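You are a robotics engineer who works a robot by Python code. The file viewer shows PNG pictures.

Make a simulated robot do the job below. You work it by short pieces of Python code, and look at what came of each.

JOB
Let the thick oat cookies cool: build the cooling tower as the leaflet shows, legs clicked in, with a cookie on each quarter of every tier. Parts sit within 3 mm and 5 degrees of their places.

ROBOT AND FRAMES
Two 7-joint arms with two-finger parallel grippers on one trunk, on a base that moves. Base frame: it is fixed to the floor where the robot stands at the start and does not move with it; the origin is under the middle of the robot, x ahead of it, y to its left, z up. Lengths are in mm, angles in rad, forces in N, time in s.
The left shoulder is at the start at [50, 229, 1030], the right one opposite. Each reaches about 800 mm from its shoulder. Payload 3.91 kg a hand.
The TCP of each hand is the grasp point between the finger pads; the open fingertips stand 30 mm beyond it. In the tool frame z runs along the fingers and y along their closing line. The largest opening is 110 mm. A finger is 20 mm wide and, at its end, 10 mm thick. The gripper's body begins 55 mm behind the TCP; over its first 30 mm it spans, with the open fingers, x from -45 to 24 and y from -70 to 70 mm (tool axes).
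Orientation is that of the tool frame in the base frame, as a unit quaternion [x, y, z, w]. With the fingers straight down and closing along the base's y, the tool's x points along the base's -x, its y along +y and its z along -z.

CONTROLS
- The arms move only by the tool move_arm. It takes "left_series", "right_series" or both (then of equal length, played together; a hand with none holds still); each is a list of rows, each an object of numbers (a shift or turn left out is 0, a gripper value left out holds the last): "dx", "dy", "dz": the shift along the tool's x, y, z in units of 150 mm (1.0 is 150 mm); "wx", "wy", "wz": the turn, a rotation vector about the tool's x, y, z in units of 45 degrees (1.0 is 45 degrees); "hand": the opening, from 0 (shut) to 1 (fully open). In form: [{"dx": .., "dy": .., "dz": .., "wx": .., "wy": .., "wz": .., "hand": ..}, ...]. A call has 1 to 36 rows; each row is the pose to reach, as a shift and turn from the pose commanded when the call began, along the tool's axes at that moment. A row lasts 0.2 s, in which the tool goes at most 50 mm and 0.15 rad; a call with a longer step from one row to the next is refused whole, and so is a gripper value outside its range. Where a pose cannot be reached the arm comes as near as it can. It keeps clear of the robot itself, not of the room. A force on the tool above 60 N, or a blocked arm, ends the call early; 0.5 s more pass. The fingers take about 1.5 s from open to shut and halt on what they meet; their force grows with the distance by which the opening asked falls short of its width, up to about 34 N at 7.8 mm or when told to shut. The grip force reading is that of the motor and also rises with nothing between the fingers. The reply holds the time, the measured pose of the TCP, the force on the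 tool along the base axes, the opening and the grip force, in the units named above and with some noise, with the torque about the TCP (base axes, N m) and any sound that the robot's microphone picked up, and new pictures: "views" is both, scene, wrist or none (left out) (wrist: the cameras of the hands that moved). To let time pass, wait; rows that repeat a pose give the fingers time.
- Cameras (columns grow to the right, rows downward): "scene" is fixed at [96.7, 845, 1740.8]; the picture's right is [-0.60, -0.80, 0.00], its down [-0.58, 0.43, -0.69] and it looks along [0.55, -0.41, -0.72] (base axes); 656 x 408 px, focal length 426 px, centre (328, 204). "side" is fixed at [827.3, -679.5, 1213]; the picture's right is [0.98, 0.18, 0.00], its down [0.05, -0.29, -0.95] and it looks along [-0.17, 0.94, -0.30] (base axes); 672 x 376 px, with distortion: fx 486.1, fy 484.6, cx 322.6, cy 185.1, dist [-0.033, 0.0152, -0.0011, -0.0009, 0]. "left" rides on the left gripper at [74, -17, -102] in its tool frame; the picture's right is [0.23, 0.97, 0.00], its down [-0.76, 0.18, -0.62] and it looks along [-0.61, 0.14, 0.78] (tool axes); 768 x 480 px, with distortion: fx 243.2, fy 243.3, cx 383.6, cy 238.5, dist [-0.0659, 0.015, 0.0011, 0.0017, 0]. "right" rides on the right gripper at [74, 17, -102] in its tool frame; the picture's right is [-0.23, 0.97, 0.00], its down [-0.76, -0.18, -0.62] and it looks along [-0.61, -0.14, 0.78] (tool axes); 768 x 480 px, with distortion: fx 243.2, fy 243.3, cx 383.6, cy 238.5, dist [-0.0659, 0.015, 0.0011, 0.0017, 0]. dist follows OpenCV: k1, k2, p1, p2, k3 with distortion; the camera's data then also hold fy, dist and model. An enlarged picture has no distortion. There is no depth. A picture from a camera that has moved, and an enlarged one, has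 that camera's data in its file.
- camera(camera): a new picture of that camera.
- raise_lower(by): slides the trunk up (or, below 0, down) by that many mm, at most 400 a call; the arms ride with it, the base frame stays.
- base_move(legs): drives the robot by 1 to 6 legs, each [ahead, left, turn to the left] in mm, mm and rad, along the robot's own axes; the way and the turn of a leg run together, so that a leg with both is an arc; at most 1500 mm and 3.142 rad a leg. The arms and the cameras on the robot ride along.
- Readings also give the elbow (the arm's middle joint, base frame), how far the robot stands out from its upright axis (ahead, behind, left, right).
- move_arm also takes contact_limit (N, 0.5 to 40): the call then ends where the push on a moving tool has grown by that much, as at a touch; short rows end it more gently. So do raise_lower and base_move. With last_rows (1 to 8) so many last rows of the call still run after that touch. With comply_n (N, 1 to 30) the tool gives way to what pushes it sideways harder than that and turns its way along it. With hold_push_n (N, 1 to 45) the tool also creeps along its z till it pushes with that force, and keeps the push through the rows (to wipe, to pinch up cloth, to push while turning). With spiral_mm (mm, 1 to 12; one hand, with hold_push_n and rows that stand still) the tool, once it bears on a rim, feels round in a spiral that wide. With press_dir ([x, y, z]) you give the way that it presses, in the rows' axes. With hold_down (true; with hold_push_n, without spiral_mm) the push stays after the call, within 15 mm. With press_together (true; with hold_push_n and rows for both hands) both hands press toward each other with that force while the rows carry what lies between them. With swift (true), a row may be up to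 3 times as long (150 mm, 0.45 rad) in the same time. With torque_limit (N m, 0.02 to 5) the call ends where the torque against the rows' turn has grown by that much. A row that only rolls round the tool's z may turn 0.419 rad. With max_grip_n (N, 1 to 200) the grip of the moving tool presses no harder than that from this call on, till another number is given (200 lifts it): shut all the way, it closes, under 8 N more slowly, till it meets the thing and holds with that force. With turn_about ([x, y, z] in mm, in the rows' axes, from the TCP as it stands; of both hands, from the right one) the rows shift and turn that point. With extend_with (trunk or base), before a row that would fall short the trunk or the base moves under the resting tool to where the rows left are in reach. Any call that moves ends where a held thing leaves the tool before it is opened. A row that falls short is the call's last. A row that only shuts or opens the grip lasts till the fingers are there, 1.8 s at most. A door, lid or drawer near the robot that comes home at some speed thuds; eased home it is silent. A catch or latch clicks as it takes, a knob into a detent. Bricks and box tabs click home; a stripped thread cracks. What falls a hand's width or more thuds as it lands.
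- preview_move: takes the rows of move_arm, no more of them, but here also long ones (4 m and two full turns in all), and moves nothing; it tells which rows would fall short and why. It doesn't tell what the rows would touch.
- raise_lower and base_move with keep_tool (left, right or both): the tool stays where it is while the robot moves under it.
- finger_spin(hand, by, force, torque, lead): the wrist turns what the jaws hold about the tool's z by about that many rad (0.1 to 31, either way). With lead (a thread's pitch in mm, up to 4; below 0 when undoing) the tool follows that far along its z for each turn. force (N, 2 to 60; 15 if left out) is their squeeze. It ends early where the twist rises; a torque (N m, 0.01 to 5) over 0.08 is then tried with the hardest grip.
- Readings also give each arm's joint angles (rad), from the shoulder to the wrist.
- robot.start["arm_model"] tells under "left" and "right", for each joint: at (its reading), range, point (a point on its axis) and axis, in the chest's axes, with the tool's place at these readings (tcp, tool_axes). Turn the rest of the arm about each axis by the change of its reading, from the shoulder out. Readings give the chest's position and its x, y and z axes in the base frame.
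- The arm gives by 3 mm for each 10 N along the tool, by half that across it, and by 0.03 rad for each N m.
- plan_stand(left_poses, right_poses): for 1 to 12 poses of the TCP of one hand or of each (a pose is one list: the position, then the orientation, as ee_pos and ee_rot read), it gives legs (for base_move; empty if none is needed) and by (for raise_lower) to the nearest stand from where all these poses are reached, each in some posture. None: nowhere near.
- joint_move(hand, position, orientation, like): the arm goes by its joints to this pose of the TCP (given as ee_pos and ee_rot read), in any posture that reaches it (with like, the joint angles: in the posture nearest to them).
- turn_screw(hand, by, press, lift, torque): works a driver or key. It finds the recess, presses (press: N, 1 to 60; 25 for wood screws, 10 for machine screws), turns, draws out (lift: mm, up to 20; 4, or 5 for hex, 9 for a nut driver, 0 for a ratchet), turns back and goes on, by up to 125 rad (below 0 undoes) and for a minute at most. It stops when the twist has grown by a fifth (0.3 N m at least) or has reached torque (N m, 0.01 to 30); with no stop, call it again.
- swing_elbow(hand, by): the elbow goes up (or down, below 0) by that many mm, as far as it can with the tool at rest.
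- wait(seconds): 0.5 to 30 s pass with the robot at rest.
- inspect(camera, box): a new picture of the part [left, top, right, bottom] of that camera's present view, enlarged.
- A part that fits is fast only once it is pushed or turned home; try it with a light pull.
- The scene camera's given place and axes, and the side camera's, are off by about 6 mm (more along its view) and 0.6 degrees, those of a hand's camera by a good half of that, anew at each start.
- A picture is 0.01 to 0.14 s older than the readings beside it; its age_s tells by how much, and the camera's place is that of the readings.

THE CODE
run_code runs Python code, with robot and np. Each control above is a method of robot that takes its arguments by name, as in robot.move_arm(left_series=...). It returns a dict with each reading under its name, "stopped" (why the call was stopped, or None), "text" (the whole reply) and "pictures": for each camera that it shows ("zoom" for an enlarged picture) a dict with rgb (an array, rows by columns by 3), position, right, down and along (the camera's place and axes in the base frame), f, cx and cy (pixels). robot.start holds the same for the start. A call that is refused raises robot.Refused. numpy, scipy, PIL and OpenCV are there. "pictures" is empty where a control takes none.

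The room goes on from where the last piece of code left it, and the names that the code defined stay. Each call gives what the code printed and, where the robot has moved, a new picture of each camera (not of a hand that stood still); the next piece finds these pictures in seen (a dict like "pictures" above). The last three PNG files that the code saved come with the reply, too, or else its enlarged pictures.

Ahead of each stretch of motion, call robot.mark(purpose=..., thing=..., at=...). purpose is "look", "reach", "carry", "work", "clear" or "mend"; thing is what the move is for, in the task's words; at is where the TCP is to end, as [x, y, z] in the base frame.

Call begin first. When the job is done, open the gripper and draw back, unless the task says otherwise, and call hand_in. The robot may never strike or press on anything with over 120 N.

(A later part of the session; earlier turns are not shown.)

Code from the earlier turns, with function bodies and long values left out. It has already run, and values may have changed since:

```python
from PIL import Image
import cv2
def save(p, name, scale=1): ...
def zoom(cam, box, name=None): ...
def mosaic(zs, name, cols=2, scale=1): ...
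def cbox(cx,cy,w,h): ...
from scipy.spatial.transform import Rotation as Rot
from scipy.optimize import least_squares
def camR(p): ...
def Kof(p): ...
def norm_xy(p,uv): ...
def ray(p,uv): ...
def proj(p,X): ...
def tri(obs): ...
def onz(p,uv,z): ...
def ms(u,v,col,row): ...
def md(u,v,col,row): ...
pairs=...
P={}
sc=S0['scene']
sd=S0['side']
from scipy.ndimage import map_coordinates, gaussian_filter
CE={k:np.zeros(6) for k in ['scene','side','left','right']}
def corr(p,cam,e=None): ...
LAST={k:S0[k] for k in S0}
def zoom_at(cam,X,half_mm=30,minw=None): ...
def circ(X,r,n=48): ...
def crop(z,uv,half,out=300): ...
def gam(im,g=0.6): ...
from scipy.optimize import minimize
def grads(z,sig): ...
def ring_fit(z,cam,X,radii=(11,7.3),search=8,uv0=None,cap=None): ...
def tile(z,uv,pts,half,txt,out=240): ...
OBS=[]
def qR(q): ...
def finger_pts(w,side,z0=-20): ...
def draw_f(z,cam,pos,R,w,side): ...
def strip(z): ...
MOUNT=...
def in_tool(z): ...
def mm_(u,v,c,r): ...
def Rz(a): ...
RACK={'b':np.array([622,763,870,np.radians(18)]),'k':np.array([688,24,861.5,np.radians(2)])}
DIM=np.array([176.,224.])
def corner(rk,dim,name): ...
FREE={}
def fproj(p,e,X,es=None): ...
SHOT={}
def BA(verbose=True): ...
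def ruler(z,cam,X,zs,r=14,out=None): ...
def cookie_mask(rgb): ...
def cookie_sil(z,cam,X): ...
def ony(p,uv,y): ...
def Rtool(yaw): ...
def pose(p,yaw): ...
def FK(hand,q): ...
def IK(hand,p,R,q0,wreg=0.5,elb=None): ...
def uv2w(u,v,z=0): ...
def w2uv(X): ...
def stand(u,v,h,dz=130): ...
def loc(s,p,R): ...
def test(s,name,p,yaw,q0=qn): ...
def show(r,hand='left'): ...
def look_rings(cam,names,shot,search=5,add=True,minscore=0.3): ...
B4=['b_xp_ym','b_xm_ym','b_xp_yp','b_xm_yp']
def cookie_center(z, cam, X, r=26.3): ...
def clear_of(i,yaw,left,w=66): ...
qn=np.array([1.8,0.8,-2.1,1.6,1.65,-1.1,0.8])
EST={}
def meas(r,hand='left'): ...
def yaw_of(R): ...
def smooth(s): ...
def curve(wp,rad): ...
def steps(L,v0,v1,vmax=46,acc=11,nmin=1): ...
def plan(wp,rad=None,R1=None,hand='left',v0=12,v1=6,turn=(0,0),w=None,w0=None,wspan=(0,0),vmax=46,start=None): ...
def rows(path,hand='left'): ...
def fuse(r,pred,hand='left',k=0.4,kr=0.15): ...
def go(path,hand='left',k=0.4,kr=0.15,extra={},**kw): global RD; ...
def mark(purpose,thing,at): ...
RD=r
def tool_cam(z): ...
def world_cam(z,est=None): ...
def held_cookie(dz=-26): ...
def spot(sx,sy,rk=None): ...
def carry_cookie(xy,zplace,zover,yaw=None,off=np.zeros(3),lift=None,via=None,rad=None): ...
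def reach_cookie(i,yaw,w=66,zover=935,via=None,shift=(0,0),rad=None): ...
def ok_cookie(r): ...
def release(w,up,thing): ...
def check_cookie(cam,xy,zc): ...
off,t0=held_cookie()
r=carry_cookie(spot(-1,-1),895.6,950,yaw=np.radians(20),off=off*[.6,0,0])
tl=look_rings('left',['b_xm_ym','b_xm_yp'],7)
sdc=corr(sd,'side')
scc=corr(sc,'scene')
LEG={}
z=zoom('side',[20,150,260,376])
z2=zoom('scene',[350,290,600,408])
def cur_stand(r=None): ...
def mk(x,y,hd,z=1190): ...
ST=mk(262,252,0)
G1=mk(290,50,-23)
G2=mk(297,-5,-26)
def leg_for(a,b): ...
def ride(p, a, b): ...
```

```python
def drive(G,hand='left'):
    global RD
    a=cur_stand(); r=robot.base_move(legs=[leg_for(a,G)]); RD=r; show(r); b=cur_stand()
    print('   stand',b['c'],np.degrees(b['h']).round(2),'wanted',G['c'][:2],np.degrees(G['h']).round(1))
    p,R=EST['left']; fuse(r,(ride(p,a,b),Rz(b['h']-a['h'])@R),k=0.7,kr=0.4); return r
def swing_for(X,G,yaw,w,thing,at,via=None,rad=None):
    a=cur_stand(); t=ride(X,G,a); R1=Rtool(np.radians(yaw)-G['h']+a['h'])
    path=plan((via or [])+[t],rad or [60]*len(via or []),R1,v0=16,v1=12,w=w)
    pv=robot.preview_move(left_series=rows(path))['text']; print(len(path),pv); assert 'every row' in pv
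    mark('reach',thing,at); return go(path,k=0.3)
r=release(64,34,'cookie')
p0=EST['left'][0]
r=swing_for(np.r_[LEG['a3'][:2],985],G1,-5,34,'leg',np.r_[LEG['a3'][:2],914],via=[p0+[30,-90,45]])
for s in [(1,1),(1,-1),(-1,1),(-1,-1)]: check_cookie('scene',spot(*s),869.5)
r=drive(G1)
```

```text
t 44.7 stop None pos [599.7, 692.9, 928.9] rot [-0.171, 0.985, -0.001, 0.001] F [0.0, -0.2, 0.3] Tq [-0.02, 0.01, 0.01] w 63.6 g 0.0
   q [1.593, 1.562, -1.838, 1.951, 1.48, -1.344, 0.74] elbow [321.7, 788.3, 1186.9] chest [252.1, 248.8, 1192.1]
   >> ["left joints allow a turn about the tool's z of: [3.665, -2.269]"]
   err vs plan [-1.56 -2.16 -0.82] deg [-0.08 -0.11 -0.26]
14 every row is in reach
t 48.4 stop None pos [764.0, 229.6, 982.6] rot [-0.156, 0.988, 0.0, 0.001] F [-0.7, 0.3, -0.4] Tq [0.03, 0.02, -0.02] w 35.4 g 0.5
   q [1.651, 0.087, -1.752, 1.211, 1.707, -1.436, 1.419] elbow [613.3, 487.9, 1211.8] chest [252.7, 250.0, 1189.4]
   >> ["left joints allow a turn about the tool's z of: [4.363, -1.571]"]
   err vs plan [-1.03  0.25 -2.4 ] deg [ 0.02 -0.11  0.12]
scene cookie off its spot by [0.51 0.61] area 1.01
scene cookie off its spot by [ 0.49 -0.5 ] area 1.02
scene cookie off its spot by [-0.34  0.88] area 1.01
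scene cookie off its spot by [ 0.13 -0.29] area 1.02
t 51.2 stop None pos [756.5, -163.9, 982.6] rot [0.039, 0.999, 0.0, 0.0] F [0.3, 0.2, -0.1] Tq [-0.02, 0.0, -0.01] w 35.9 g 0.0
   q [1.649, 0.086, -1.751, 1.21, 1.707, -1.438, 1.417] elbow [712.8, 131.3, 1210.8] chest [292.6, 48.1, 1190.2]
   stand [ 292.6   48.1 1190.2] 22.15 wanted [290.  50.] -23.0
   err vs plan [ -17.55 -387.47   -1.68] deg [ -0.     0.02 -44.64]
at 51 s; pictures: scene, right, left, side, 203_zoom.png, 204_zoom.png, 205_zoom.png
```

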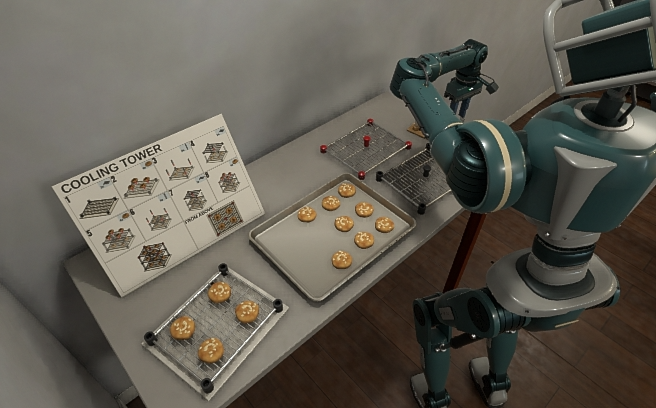

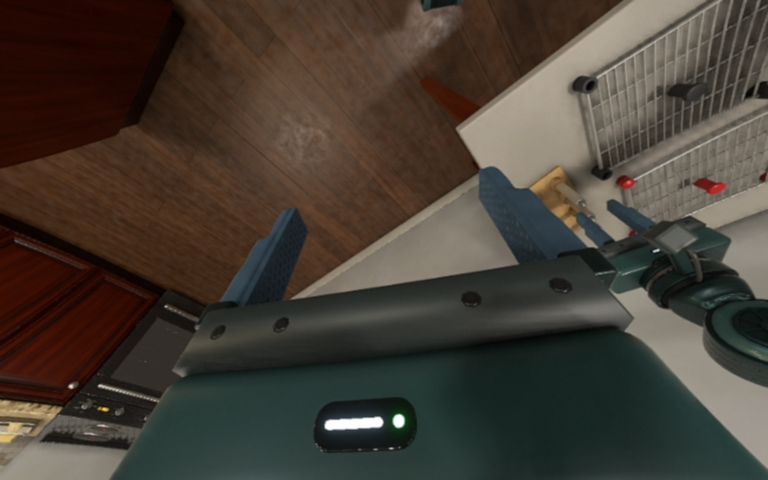

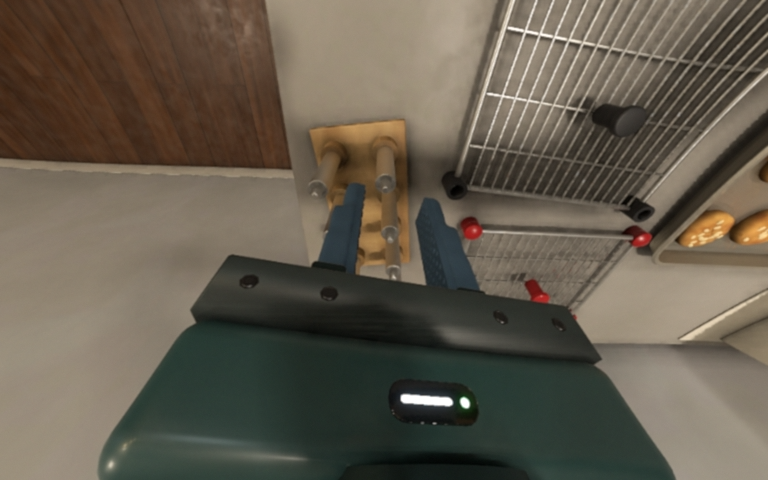

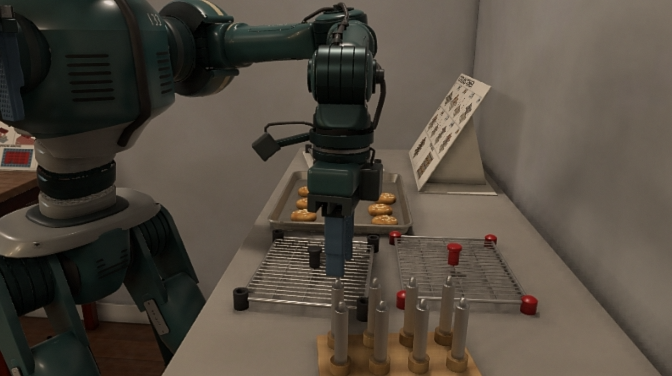

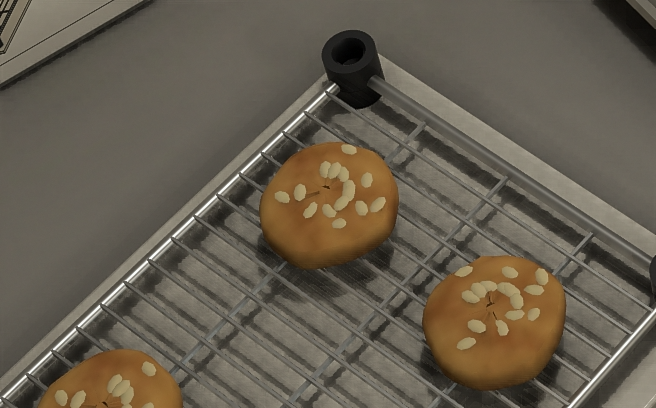

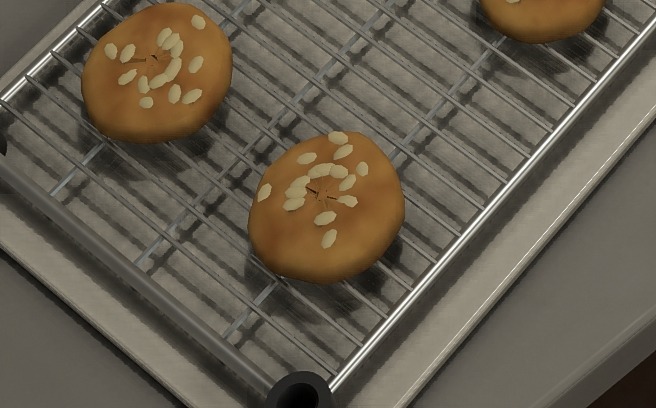

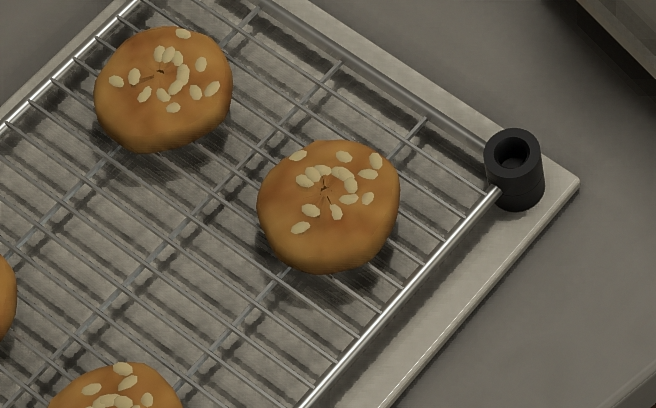

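```python
def cur_stand(r=None):
    r=RD if r is None else r
    ax=np.array(r['chest axes']); return dict(c=np.array(r['chest position'],float),h=float(np.arctan2(ax[0,1],ax[0,0])))
LAST.update(seen)
rcc=corr(LAST['right'],'right'); print('cabinet',[onz(rcc,uv,0).round() for uv in [(135,122),(183,25)]],RD['right_ee_pos'],RD['right_elbow'],'table leg',onz(rcc,(425,82),0).round())
print(EST['left'][0],LAST['left']['position']-world_cam(LAST['left'])['position'])
tl=look_rings('left',['k_xp_ym','k_xp_yp'],8)
def leg_ring(cam,k,shot=None,search=4,z0=None):
    X=np.r_[LEG[k][:2],925.8] if z0 is None else z0
    z=zoom_at(cam,X,20); uv,s,sc_,pts=ring_fit(z,cam,X,(7.4,),search=search)
    p=corr(z,cam); d=np.dot(X-p['position'],p['along'])
    print(cam,k,(onz(p,uv,X[2])-X)[:2],'scale %.3f score %.2f'%(s,sc_))
    return z,uv,tile(z,uv,pts,14*z['f']/d,f'{cam} {k} {s:.3f}')
LO={}
for cam,k in [('left','a3'),('left','b3'),('left','a2'),('left','a1'),('side','a3'),('side','b3'),('side','a2'),('side','a1'),('side','a0'),('side','b0')]:
    z,uv,t=leg_ring(cam,k); tl.append(t); LO[cam,k]=(z,uv)
mosaic(tl,'m1.png',6)
```

```text
cabinet [array([ -122., -1502.,     0.]), array([-163., -934.,    0.])] [463.8, -368.2, 1172.9] [217.6, -489.6, 1238.4] table leg [ 602. -237.    0.]
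[ 756.5 -163.9  982.6] [ 0.82 -0.92  1.5 ]
left k_xp_ym offset on plane [ 2.05 -0.59] scale 0.965 score 0.56
left k_xp_yp offset on plane [ 1.53 -0.59] scale 1.003 score 0.79
left a3 [ 2.09 -1.62] scale 1.016 score 0.60
left b3 [ 2.15 -1.94] scale 1.014 score 0.44
left a2 [ 2.08 -1.66] scale 0.994 score 0.41
left a1 [ 2.29 -1.52] scale 0.994 score 0.51
side a3 [0.15 1.34] scale 1.001 score 0.52
side b3 [0.32 0.91] scale 1.004 score 0.58
side a2 [-0.12  1.59] scale 0.938 score 0.43
side a1 [0.67 2.06] scale 0.977 score 0.48
side a0 [0.44 2.68] scale 1.004 score 0.44
side b0 [0.43 0.81] scale 1.018 score 0.47
at 51 s; pictures: m1.png
```

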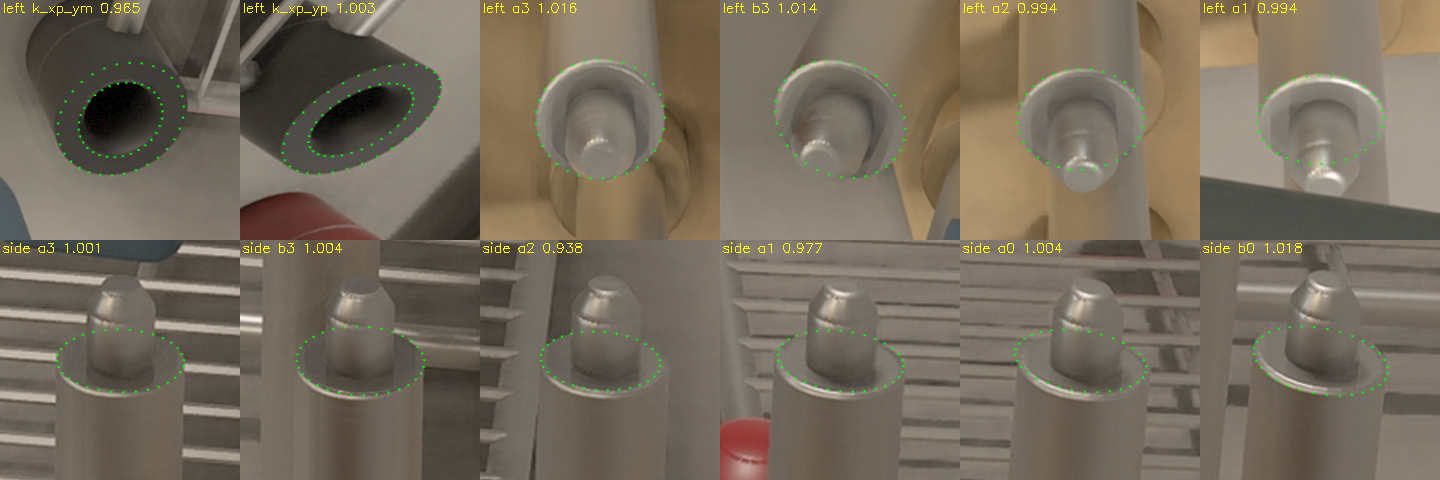

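```python
OBS[:]=[o for o in OBS if not(o['shot']==8 and o['k']=='k_xp_ym')]
for (cam,k),(z,uv) in LO.items():
    if k in('a3','b3','a2','a1'):
        FREE.setdefault(k,np.r_[LEG[k][:2],925.8]); OBS.append(dict(cam=cam,k=k,p=strip(z),uv=uv,shot=8,sig=0.3))
BA(); print(SHOT['left',8])
def locate(obs,wprior=0.6):
    # obs: (zoom picture, uv, known world point); gives the hand's present pose
    p0,R0=EST['left']; Rc=camR(obs[0][0]); Rm=camR(MOUNT); Rr=Rc@Rm.T; pr=np.array(obs[0][0]['position'])-Rr@MOUNT['position']
    pp=0.6*p0+0.4*pr; Rp=Rot.from_rotvec(0.4*Rot.from_matrix(Rr@R0.T).as_rotvec()).as_matrix()@R0
    def f(x):
        est=(pp+x[:3],Rot.from_rotvec(x[3:]).as_matrix()@Rp); out=[x[:3]/wprior,x[3:]/0.0015]
        for z,uv,X in obs:
            u,d=fproj(world_cam(strip(z),est),CE['left'],X); out.append((u-uv)*d/z['f']/0.3)
        return np.concatenate(out)
    s=least_squares(f,np.zeros(6),x_scale=[1,1,1,.002,.002,.002]); x=s.x
    est=(pp+x[:3],Rot.from_rotvec(x[3:]).as_matrix()@Rp); print('   located',est[0],'shift from estimate',est[0]-p0,'res',s.fun[6:]*0.3,'yaw',np.degrees(yaw_of(est[1])).round(2),'tilt',np.degrees(est[1][:2,2]))
    return est
est=locate([(*LO['left',k],FREE[k]) for k in('a3','b3','a2','a1')])
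```

```text
scene [-1.87  2.41 -1.17] [ 0.22  0.27 -0.  ] sd [1.09 0.96 0.72]
side [ 3.01  0.52 -0.98] [ 0.15  0.18 -0.09] sd [0.97 0.73 1.3 ]
left [-4.46 -1.19 -3.01] [ 0.06 -0.3   0.24] sd [0.29 0.32 0.39]
right [-2.75 -1.84  1.85] [-0.06  0.13 -0.03] sd [0.74 0.75 0.59]
b [626.03 761.87 872.48] 17.944450976212455 sd [0.39 0.38 0.47]
k [691.14  19.37 864.65] 1.560847998300994 sd [0.52 0.55 0.49]
dim [176.19 224.16] cost 29.582139345713554 234
a3 [ 756.43 -168.51  927.03] sd [0.67 0.64 0.8 ]
b3 [ 768.21 -217.03  926.91] sd [0.71 0.65 0.79]
a2 [ 799.78 -158.23  927.18] sd [0.73 0.64 0.78]
a1 [ 843.98 -147.58  927.  ] sd [0.81 0.64 0.78]
[-0.36  0.11  0.16 -0.    0.    0.  ]
   located [ 757.17 -164.36  984.  ] shift from estimate [ 0.67 -0.46  1.4 ] res [-0.08 -0.07 -0.16 -0.01  0.01 -0.02  0.17  0.28] yaw -4.43 tilt [0.04 0.03]
at 51 s; pictures: none, as the robot has not moved
```

```python
for k in LEG: LEG[k]=np.r_[LEG[k][:2]+[1.0,-1.5],926.3]
ZL=914.
def grasp_leg(k,est):
    EST['left']=est; p0=est[0]; t=np.r_[LEG[k][:2],ZL]; R1=Rtool(yaw_of(est[1]))
    path=plan([np.r_[t[:2],p0[2]-16],t],[(8,14)],R1,v0=12,v1=5,vmax=24,turn=(0,30))
    mark('reach','leg',t); return go(path+[(t,R1,0)],max_grip_n=200)
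est=(est[0]-[0.2,0,0.5],est[1])
r=grasp_leg('a3',est)
LAST['side']=robot.camera(camera='side')['pictures']['side']
z=zoom_at('side',np.r_[LEG['a3'][:2],900],55); z2=zoom('left',cbox(388,210,200,125)); mosaic([gam(z['rgb']),gam(z2['rgb'])],'m1.png',2)
```

```text
t 53.2 stop None pos [756.4, -168.4, 915.2] rot [0.037, 0.999, 0.001, -0.001] F [0.5, 0.6, 0.6] Tq [0.02, 0.02, -0.01] w 13.5 g 33.8
   q [1.522, 0.049, -1.794, 1.145, 1.621, -1.346, 1.407] elbow [709.6, 117.7, 1172.6] chest [292.6, 48.0, 1190.2]
   >> ["left joints allow a turn about the tool's z of: [4.363, -1.571]"]
   err vs plan [ 0.17 -0.02  1.2 ] deg [0.12 0.11 0.18]
at 53 s; pictures: scene, left, side, m1.png
```

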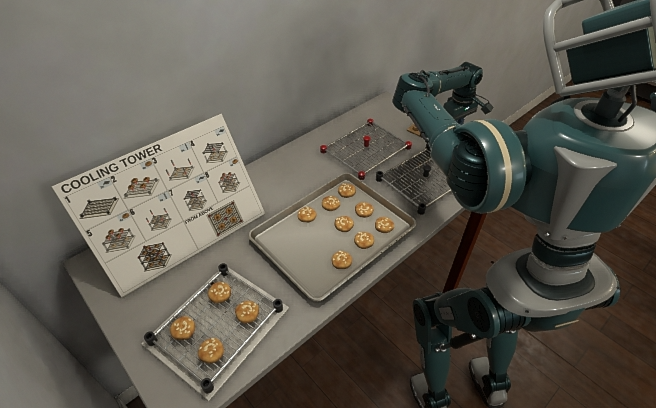

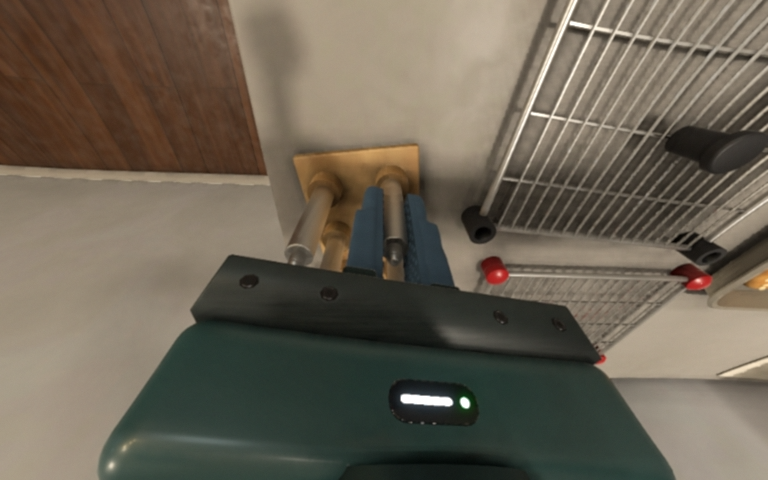

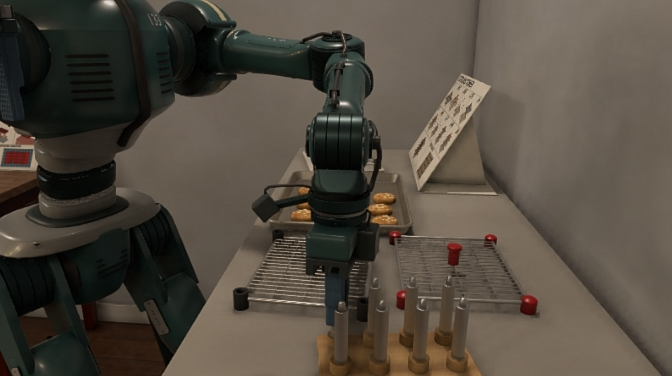

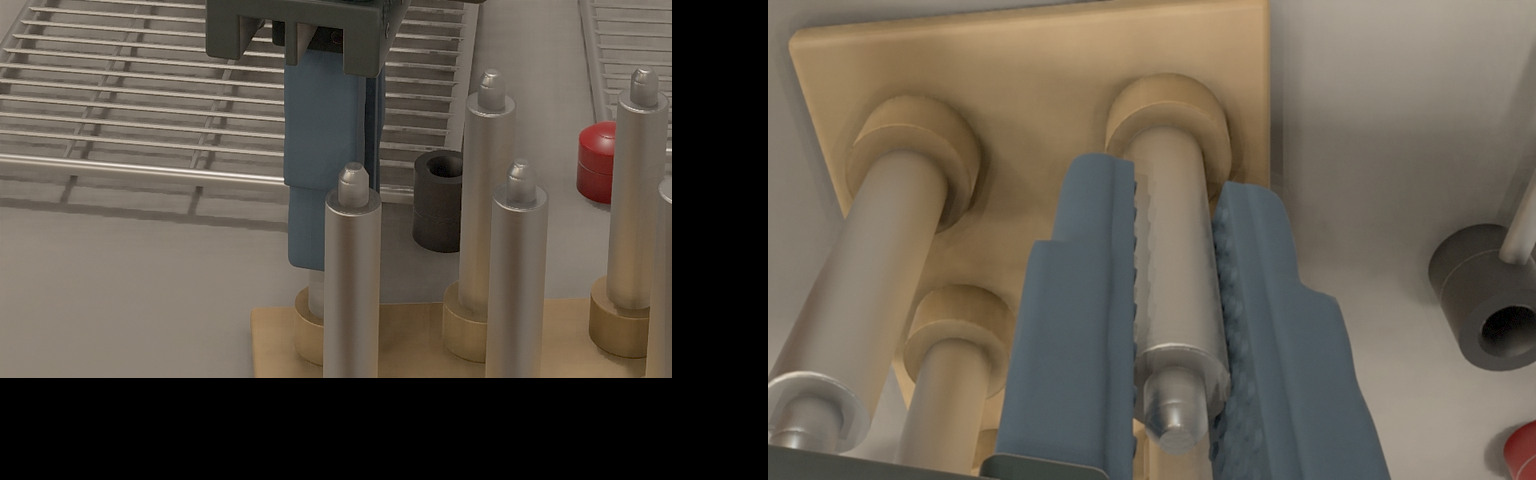

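```python
def lift_leg(z,at):
    p0,R0=EST['left']; path=plan([np.r_[p0[:2],z]],v0=7,v1=12,vmax=40)
    mark('carry','leg',at); return go(path,k=0.3)
def sock(name,rk='b'): return corner(RACK[rk],DIM,name)
p_grasp=EST['left'][0].copy()
r=lift_leg(1020,sock('b_xp_yp')+[0,0,52])
LAST['side']=robot.camera(camera='side')['pictures']['side']
p=EST['left'][0]
z=zoom_at('side',p-[0,0,45],28); z2=zoom('left',cbox(388,200,128,80)); mosaic([ruler(z,'side',p,range(944,1000,2),12),gam(z2['rgb'])],'m1.png',2,1.2)
print(z['f']/np.dot(p-[0,0,55]-z['position'],z['along']),proj(corr(z,'side'),[p-[0,0,55],p-[0,0,30]])*1.2)
```

```text
t 54.9 stop None pos [757.2, -167.4, 1019.3] rot [0.038, 0.999, 0.0, 0.0] F [0.3, -0.3, -0.7] Tq [-0.01, 0.0, 0.0] w 13.5 g 34.2
   q [1.703, 0.077, -1.712, 1.19, 1.744, -1.499, 1.408] elbow [713.7, 131.1, 1224.9] chest [292.6, 48.0, 1190.0]
   >> ["left joints allow a turn about the tool's z of: [4.363, -1.571]"]
   err vs plan [ 0.9   0.99 -0.7 ] deg [-0.02 -0.02  0.04]
5.129712013171564 [[401.63 281.96]
 [403.48 140.02]]
at 55 s; pictures: scene, left, side, m1.png
```

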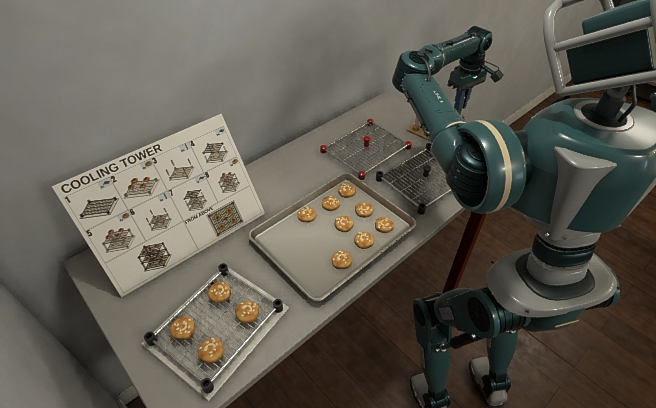

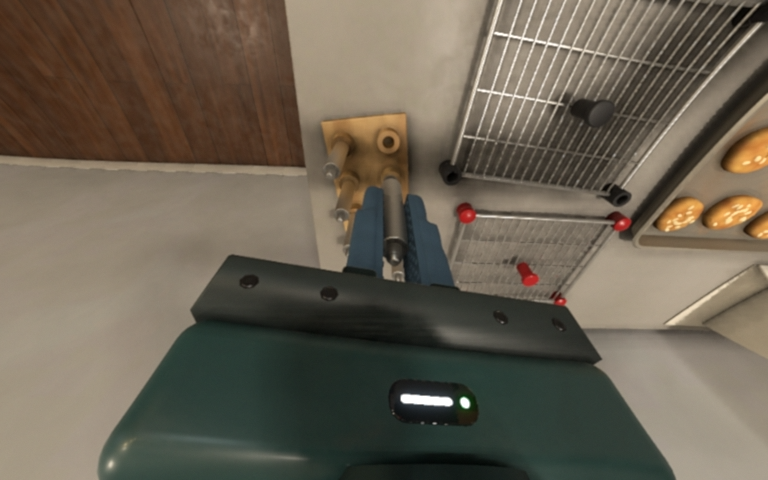

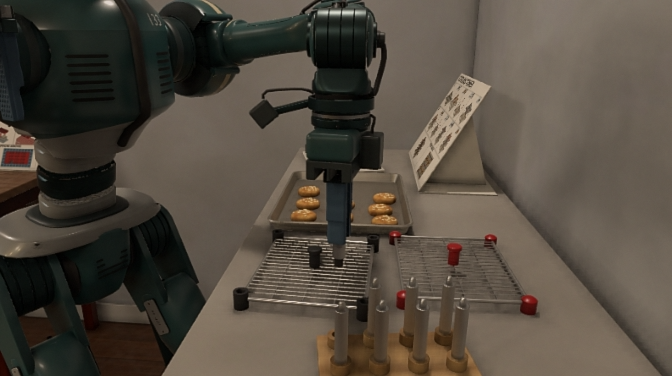

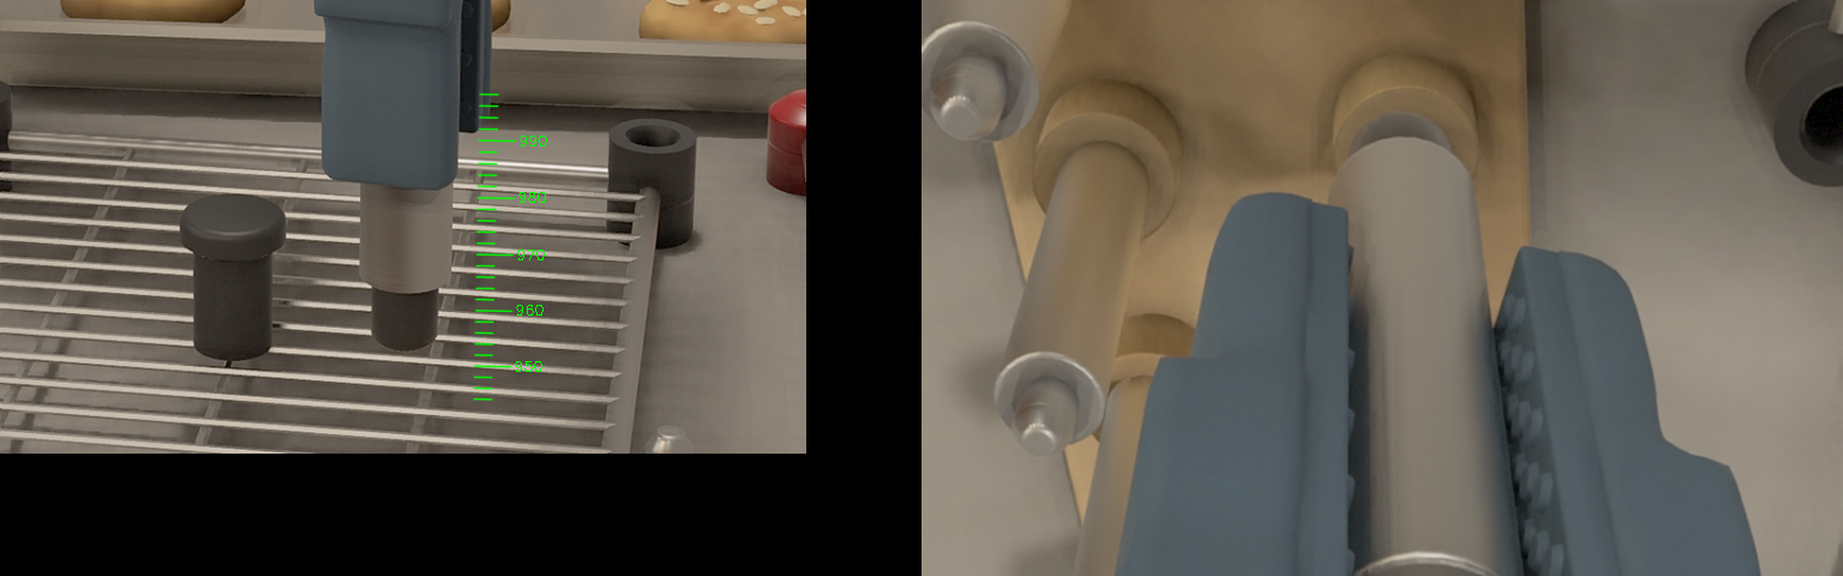

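```python
def arc_fit(z,p,X,r,ax,azim,span,search=2.0,sign=None):
    # fit the 2D shift of an arc (circle about X, normal ax) centred on azimuth direction azim
    ax=np.array(ax,float);e1=np.array(azim,float);e1-=ax*(e1@ax);e1/=np.linalg.norm(e1);e2=np.cross(ax,e1)
    a=np.radians(np.linspace(-span,span,41)); q=proj(p,X+r*(np.outer(np.cos(a),e1)+np.outer(np.sin(a),e2))); c=proj(p,X)[0]
    t=np.gradient(q,axis=0); n=np.c_[t[:,1],-t[:,0]]; n/=np.linalg.norm(n,axis=1)[:,None]
    pxmm=p['f']/np.dot(X-p['position'],p['along']); sig=max(1.,0.15*pxmm)
    G=[np.log(z['rgb'][...,k].astype(float)+12) for k in range(3)]
    gx=[gaussian_filter(g,sig,order=(0,1)) for g in G]; gy=[gaussian_filter(g,sig,order=(1,0)) for g in G]
    def score(v):
        u=q+v; s=0
        for k in range(3): s=s+(map_coordinates(gx[k],[u[:,1],u[:,0]],order=1)*n[:,0]+map_coordinates(gy[k],[u[:,1],u[:,0]],order=1)*n[:,1])**2
        return -np.mean(np.log1p(np.sqrt(s)*sig/0.03))
    g=np.arange(-search*pxmm,search*pxmm+.1,max(1,0.2*pxmm)); b=min((score(np.array([i,j])),i,j) for i in g for j in g)
    v=minimize(score,np.array(b[1:]),method='Nelder-Mead',options=dict(initial_simplex=np.array(b[1:])+[[0,0],[1,0],[0,1]],xatol=.02)).x
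    return c+v,q+v,-score(v)
def held_leg(zb):
    z=zoom('left',cbox(392,212,170,106)); p=corr(tool_cam(z),'left'); im=gam(z['rgb']).copy(); out=[]
    for name,zz,r_,span in [('body end',zb,7.5,60),('peg end',zb+11.3,5.2,55),('top',zb-64,7.4,80)]:
        X=np.array([0,0,zz]); uv,q,s=arc_fit(z,p,X,r_,[0,0,1],[74,-17,0],span,search=1.6)
        o=onz(p,uv,zz); out.append(o); print('   leg',name,o,'score %.2f'%s)
        for u in q[::2]: cv2.circle(im,tuple((u*8).astype(int)),6,(0,255,0),-1,cv2.LINE_AA,3)
    return out,im
out,im=held_leg(53.3)
Image.fromarray(im[:,200:570]).resize((740,960)).save('m1.png')
r=drive(ST)
```

```text
leg body end [-0.4  -0.16 53.3 ] score 2.35
   leg peg end [-0.37 -0.06 64.6 ] score 1.38
   leg top [ -1.18   0.22 -10.7 ] score 1.93
t 57.3 stop None pos [773.6, 234.1, 1018.9] rot [-0.156, 0.988, 0.002, 0.001] F [-0.3, -0.7, -0.3] Tq [0.01, -0.02, 0.02] w 13.5 g 33.9
   q [1.703, 0.075, -1.712, 1.19, 1.744, -1.499, 1.408] elbow [620.4, 488.9, 1227.5] chest [261.6, 257.1, 1189.4]
   stand [ 261.6  257.1 1189.4] 0.17 wanted [262. 252.] 0.0
   err vs plan [ 0.73  0.65 -0.89] deg [ 0.24 -0.1   0.01]
at 57 s; pictures: scene, right, left, side, m1.png
```

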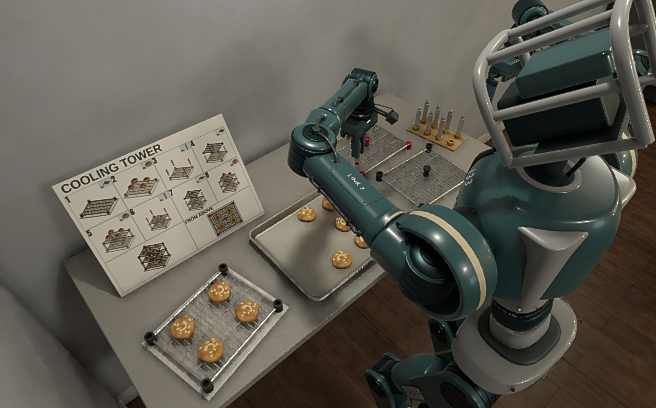

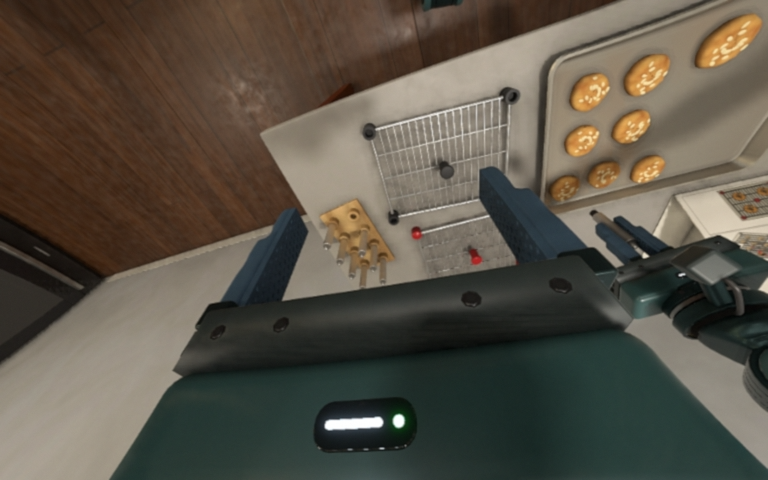

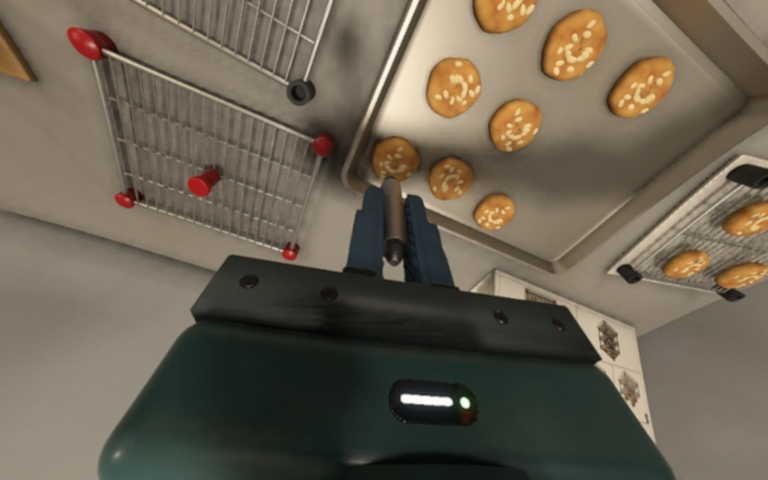

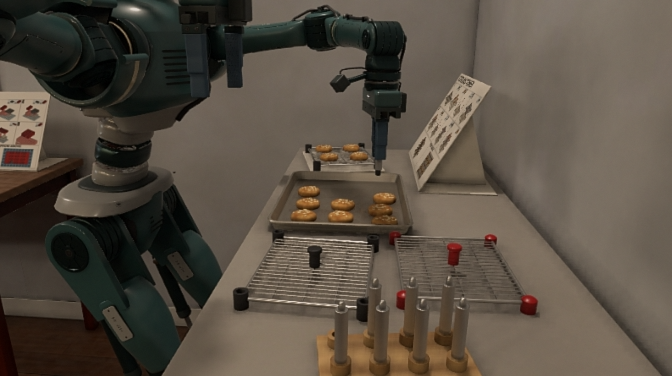

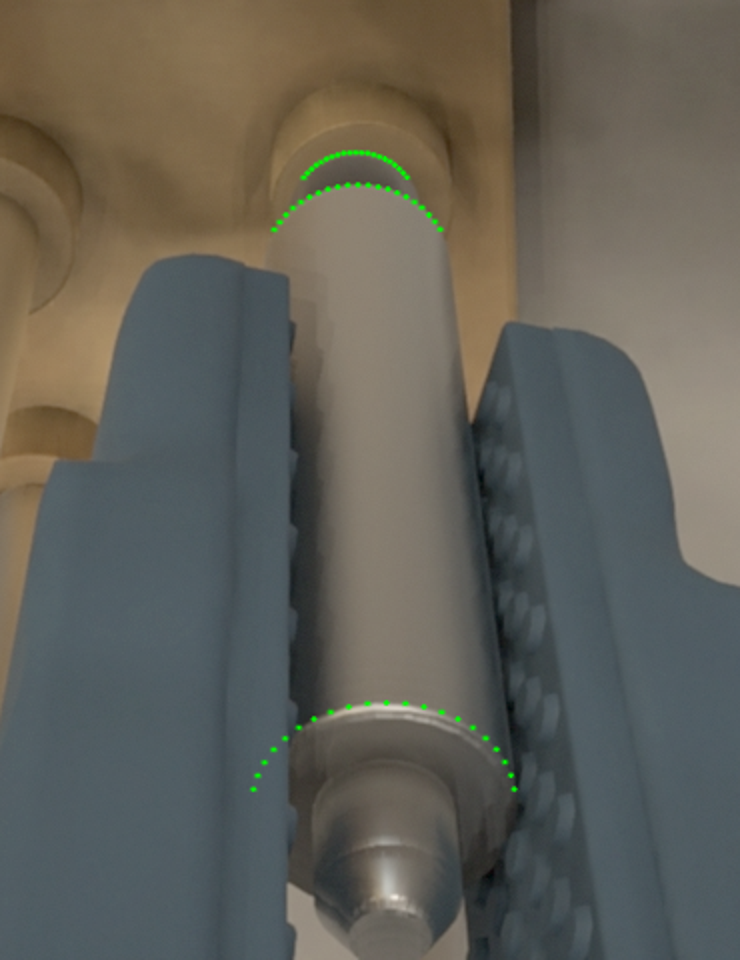

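```python
LO_={'off':(out[0][:2]+out[1][:2])/2,'zb':53.3}
def hover_leg(S,yaw,gap=6,zover=None,via=None):
    p0,R0=EST['left']; R1=Rtool(np.radians(yaw)); o=R1@np.r_[LO_['off'],0]
    t=S-o+[0,0,LO_['zb']+11.4+gap]
    path=plan((via or [])+[np.r_[t[:2],t[2]+45 if zover is None else zover],t],[70]*len(via or [])+[(80,30)],R1,v0=14,v1=3,turn=(0,40))
    pv=robot.preview_move(left_series=rows(path))['text']; print(len(path),pv); assert 'every row' in pv
    mark('carry','leg',t-[0,0,gap+11.4]); return go(path)
def ring_fit2(z,p,X,radii,search=3,skip=None):
    # ring fit that leaves out the part hidden by the held leg
    c=proj(p,X)[0]; pxmm=p['f']/np.dot(X-p['position'],p['along']); pts=[];nr=[]
    for r_ in radii:
        q=proj(p,circ(X,r_,96)); t=np.roll(q,-1,0)-np.roll(q,1,0); n=np.c_[t[:,1],-t[:,0]]; n/=np.linalg.norm(n,axis=1)[:,None]
        keep=np.ones(len(q),bool) if skip is None else np.array([max(cv2.pointPolygonTest(s,(float(a),float(b)),True) for s in skip)<-1.0*pxmm for a,b in q])
        pts.append(q[keep]);nr.append(n[keep])
    pts=np.vstack(pts);nr=np.vstack(nr); sig=max(1.,0.2*pxmm); gx,gy=grads(z,sig)
    def score(v):
        q=pts+v; a=map_coordinates(gx,[q[:,1],q[:,0]],order=1)*nr[:,0]+map_coordinates(gy,[q[:,1],q[:,0]],order=1)*nr[:,1]
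        return -np.mean(np.log1p(np.abs(a)*sig/0.05))
    g=np.arange(-search*pxmm,search*pxmm+.1,max(1,0.25*pxmm)); b=min((score(np.array([i,j])),i,j) for i in g for j in g)
    v=minimize(score,np.array(b[1:]),method='Nelder-Mead',options=dict(initial_simplex=np.array(b[1:])+[[0,0],[1,0],[0,1]],xatol=.02)).x
    return c+v,pts+v,-score(v)
def hull(p,X): return cv2.convexHull(proj(p,X).astype(np.float32))
def socket_error(S,name='m1.png'):
    z=zoom('left',cbox(390,185,128,80)); pt=corr(tool_cam(z),'left'); zb=LO_['zb']; o=LO_['off']
    sk=[hull(pt,np.vstack([circ([*o,zb],7.5),circ([*o,0],7.5)])),hull(pt,np.vstack([circ([*o,zb],5.3),circ([*o,zb+11.4],5.3)]))]
    for s in(-1,1): sk.append(hull(pt,finger_pts(13.5,s)))
    p0,R0=EST['left']; pw=corr(world_cam(z),'left')
    uv,pts,s=ring_fit2(z,pw,S,(10.7,7.1),3.5,sk)
    Sm=onz(pw,uv,S[2]); peg=p0+R0@np.r_[o,zb+11.4]
    im=gam(z['rgb']).copy()
    for u in pts[::2]: cv2.circle(im,tuple((u*8).astype(int)),8,(0,255,0),-1,cv2.LINE_AA,3)
    for u in proj(pt,circ([*o,zb+11.3],5.2)): cv2.circle(im,tuple((u*8).astype(int)),6,(255,0,0),-1,cv2.LINE_AA,3)
    print('   socket - peg',(Sm-peg),'score %.2f'%s,'n',len(pts))
    return (Sm-peg),im,(z,uv,S)
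S=sock('b_xp_yp')
r=hover_leg(S,20)
e,im,ob=socket_error(S)
LAST['side']=robot.camera(camera='side')['pictures']['side'];LAST['scene']=robot.camera(camera='scene')['pictures']['scene']
z1=zoom_at('side',S+[0,0,10],20);z2=zoom_at('scene',S+[0,0,10],20)
mosaic([im,gam(crop(z1,proj(corr(z1,'side'),S+[0,0,10])[0],55,480)[0]),gam(crop(z2,proj(corr(z2,'scene'),S+[0,0,10])[0],70,480)[0])],'m1.png',3,0.8)
```

```text
20 every row is in reach
t 61.6 stop None pos [675.0, 895.8, 944.2] rot [-0.173, 0.985, 0.002, -0.001] F [0.0, 0.8, -0.8] Tq [0.01, 0.02, -0.02] w 13.5 g 33.9
   q [1.541, 1.335, -1.754, 1.028, 1.672, -1.388, 0.028] elbow [402.3, 786.0, 1184.9] chest [261.8, 257.9, 1193.3]
   >> ["left joints allow a turn about the tool's z of: [2.967, -2.967]"]
   err vs plan [0.09 0.19 1.02] deg [ 0.21  0.15 -0.08]
   socket - peg [ 0.75 -0.59 -6.41] score 1.12 n 125
at 62 s; pictures: scene, left, side, m1.png
```

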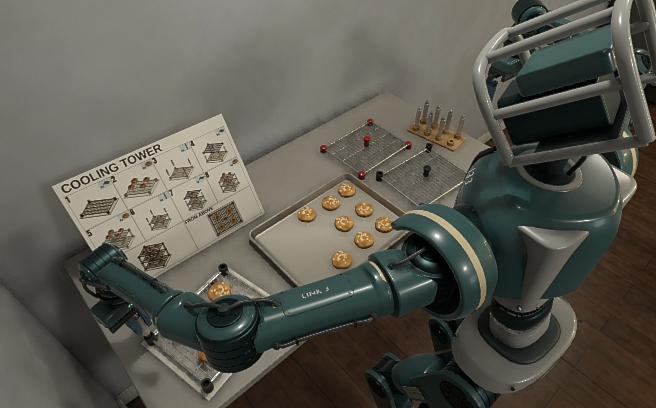

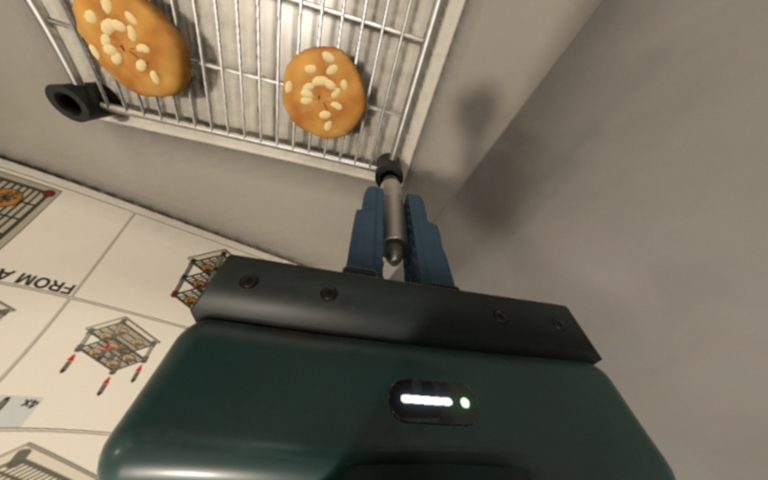

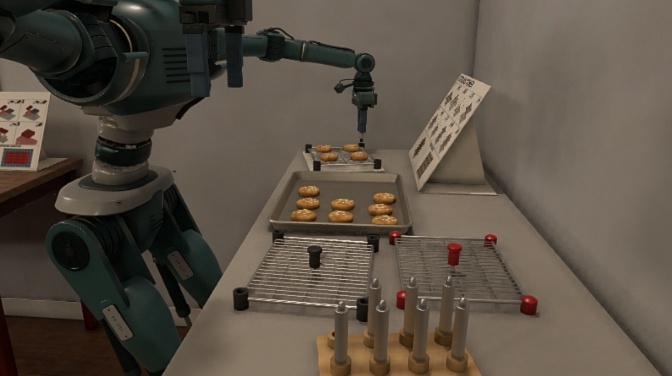

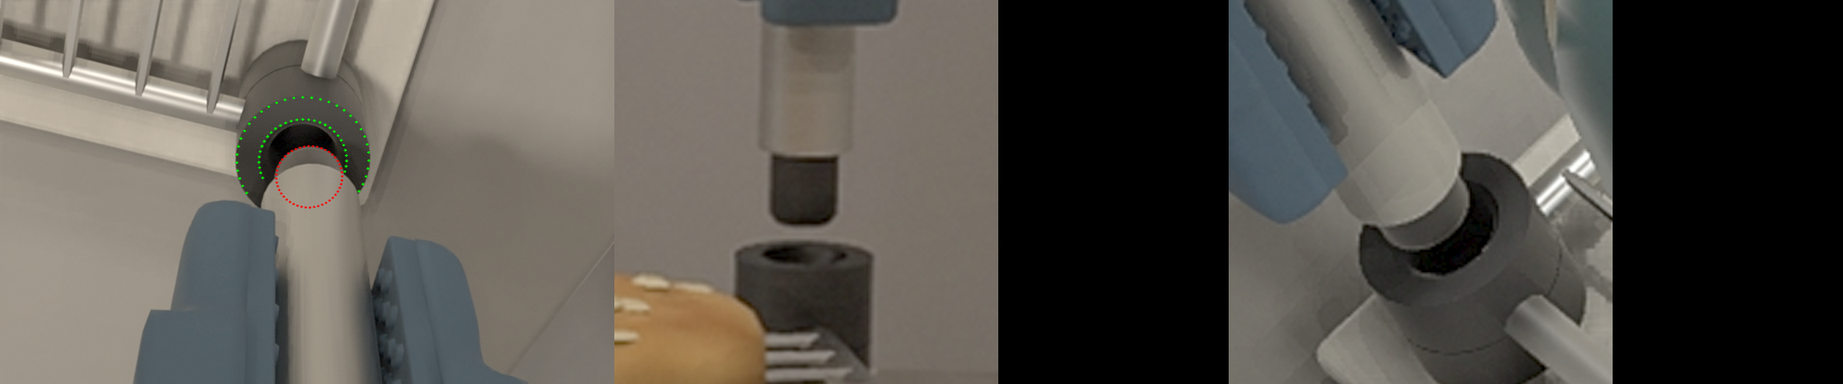

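```python
p0,R0=EST['left']; dxy=np.array([0.3,-0.6,0])
path=[(p0+dxy+[0,0,-d],R0,None) for d in (4,8,11,13.5,15.5,17.5,19.5,21)]
mark('work','leg',p0+dxy-[0,0,17.8])
r=go(path,contact_limit=6); print('went down',p0[2]-r['left_ee_pos'][2])
z1=zoom_at('side',S+[0,0,10],20);mosaic([gam(crop(z1,proj(corr(z1,'side'),S+[0,0,10])[0],55,480)[0])],'m1.png',1)
```

```text
t 63.8 stop stopped in row 8 (left hand): the force on the tool changed by as much as was asked; the commanded pose now lies on the row's line, as far along as the tool got pos [676.3, 895.5, 927.2] rot [-0.173, 0.985, 0.001, 0.0] F [-0.3, -0.2, 0.6] Tq [-0.01, 0.01, 0.02] w 13.5 g 33.5
   q [1.494, 1.325, -1.754, 1.014, 1.693, -1.344, 0.021] elbow [404.8, 786.3, 1182.2] chest [261.8, 257.8, 1193.2]
   >> ["left joints allow a turn about the tool's z of: [2.967, -2.967]", 'heard: snap', "stopped in row 8 (left hand): the force on the tool changed by as much as was asked; the commanded pose now lies on the row's line, as far along as the tool got"]
   err vs plan [1.05 0.41 4.61] deg [ 0.08 -0.   -0.07]
went down 16.389189949545766
at 64 s; pictures: scene, left, side, m1.png
```

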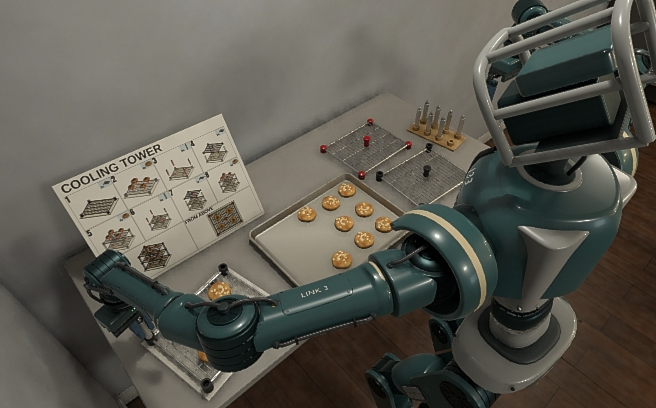

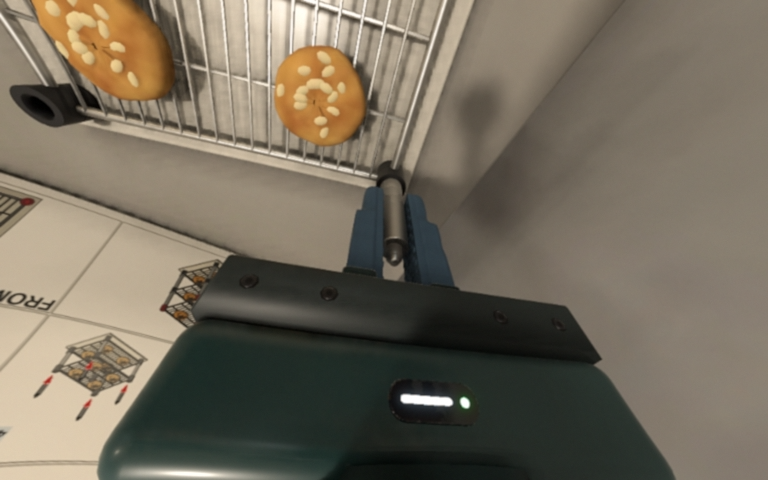

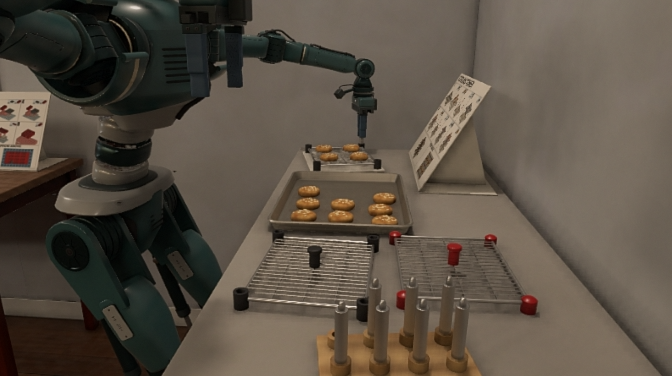

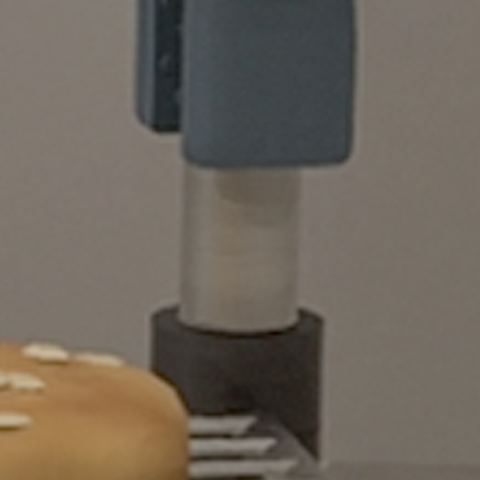

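```python
p0,R0=EST['left']
za=zoom_at('side',S+[0,0,10],20)
mark('work','leg',p0+[0,0,2])
r=go([(p0+[0,0,d],R0,None) for d in (0.7,1.4,2.0,2.6)],contact_limit=2.5)
zb_=zoom_at('side',S+[0,0,10],20); uv=proj(corr(za,'side'),S+[0,0,0])[0]
mosaic([gam(crop(z,uv,55,480)[0]) for z in (za,zb_)],'m1.png',2)
```

```text
t 64.6 stop stopped in row 2 (left hand): the force on the tool changed by as much as was asked; the commanded pose now lies on the row's line, as far along as the tool got pos [676.3, 895.5, 927.2] rot [-0.173, 0.985, 0.001, 0.0] F [1.1, 0.4, 0.4] Tq [0.02, 0.02, -0.01] w 13.5 g 34.1
   q [1.494, 1.325, -1.754, 1.014, 1.691, -1.344, 0.023] elbow [404.5, 784.3, 1183.6] chest [261.8, 257.9, 1193.3]
   >> ["left joints allow a turn about the tool's z of: [2.967, -2.967]", "stopped in row 2 (left hand): the force on the tool changed by as much as was asked; the commanded pose now lies on the row's line, as far along as the tool got"]
   err vs plan [ 0.   0.  -2.6] deg [ 0.07 -0.   -0.06]
at 65 s; pictures: scene, side, m1.png
```

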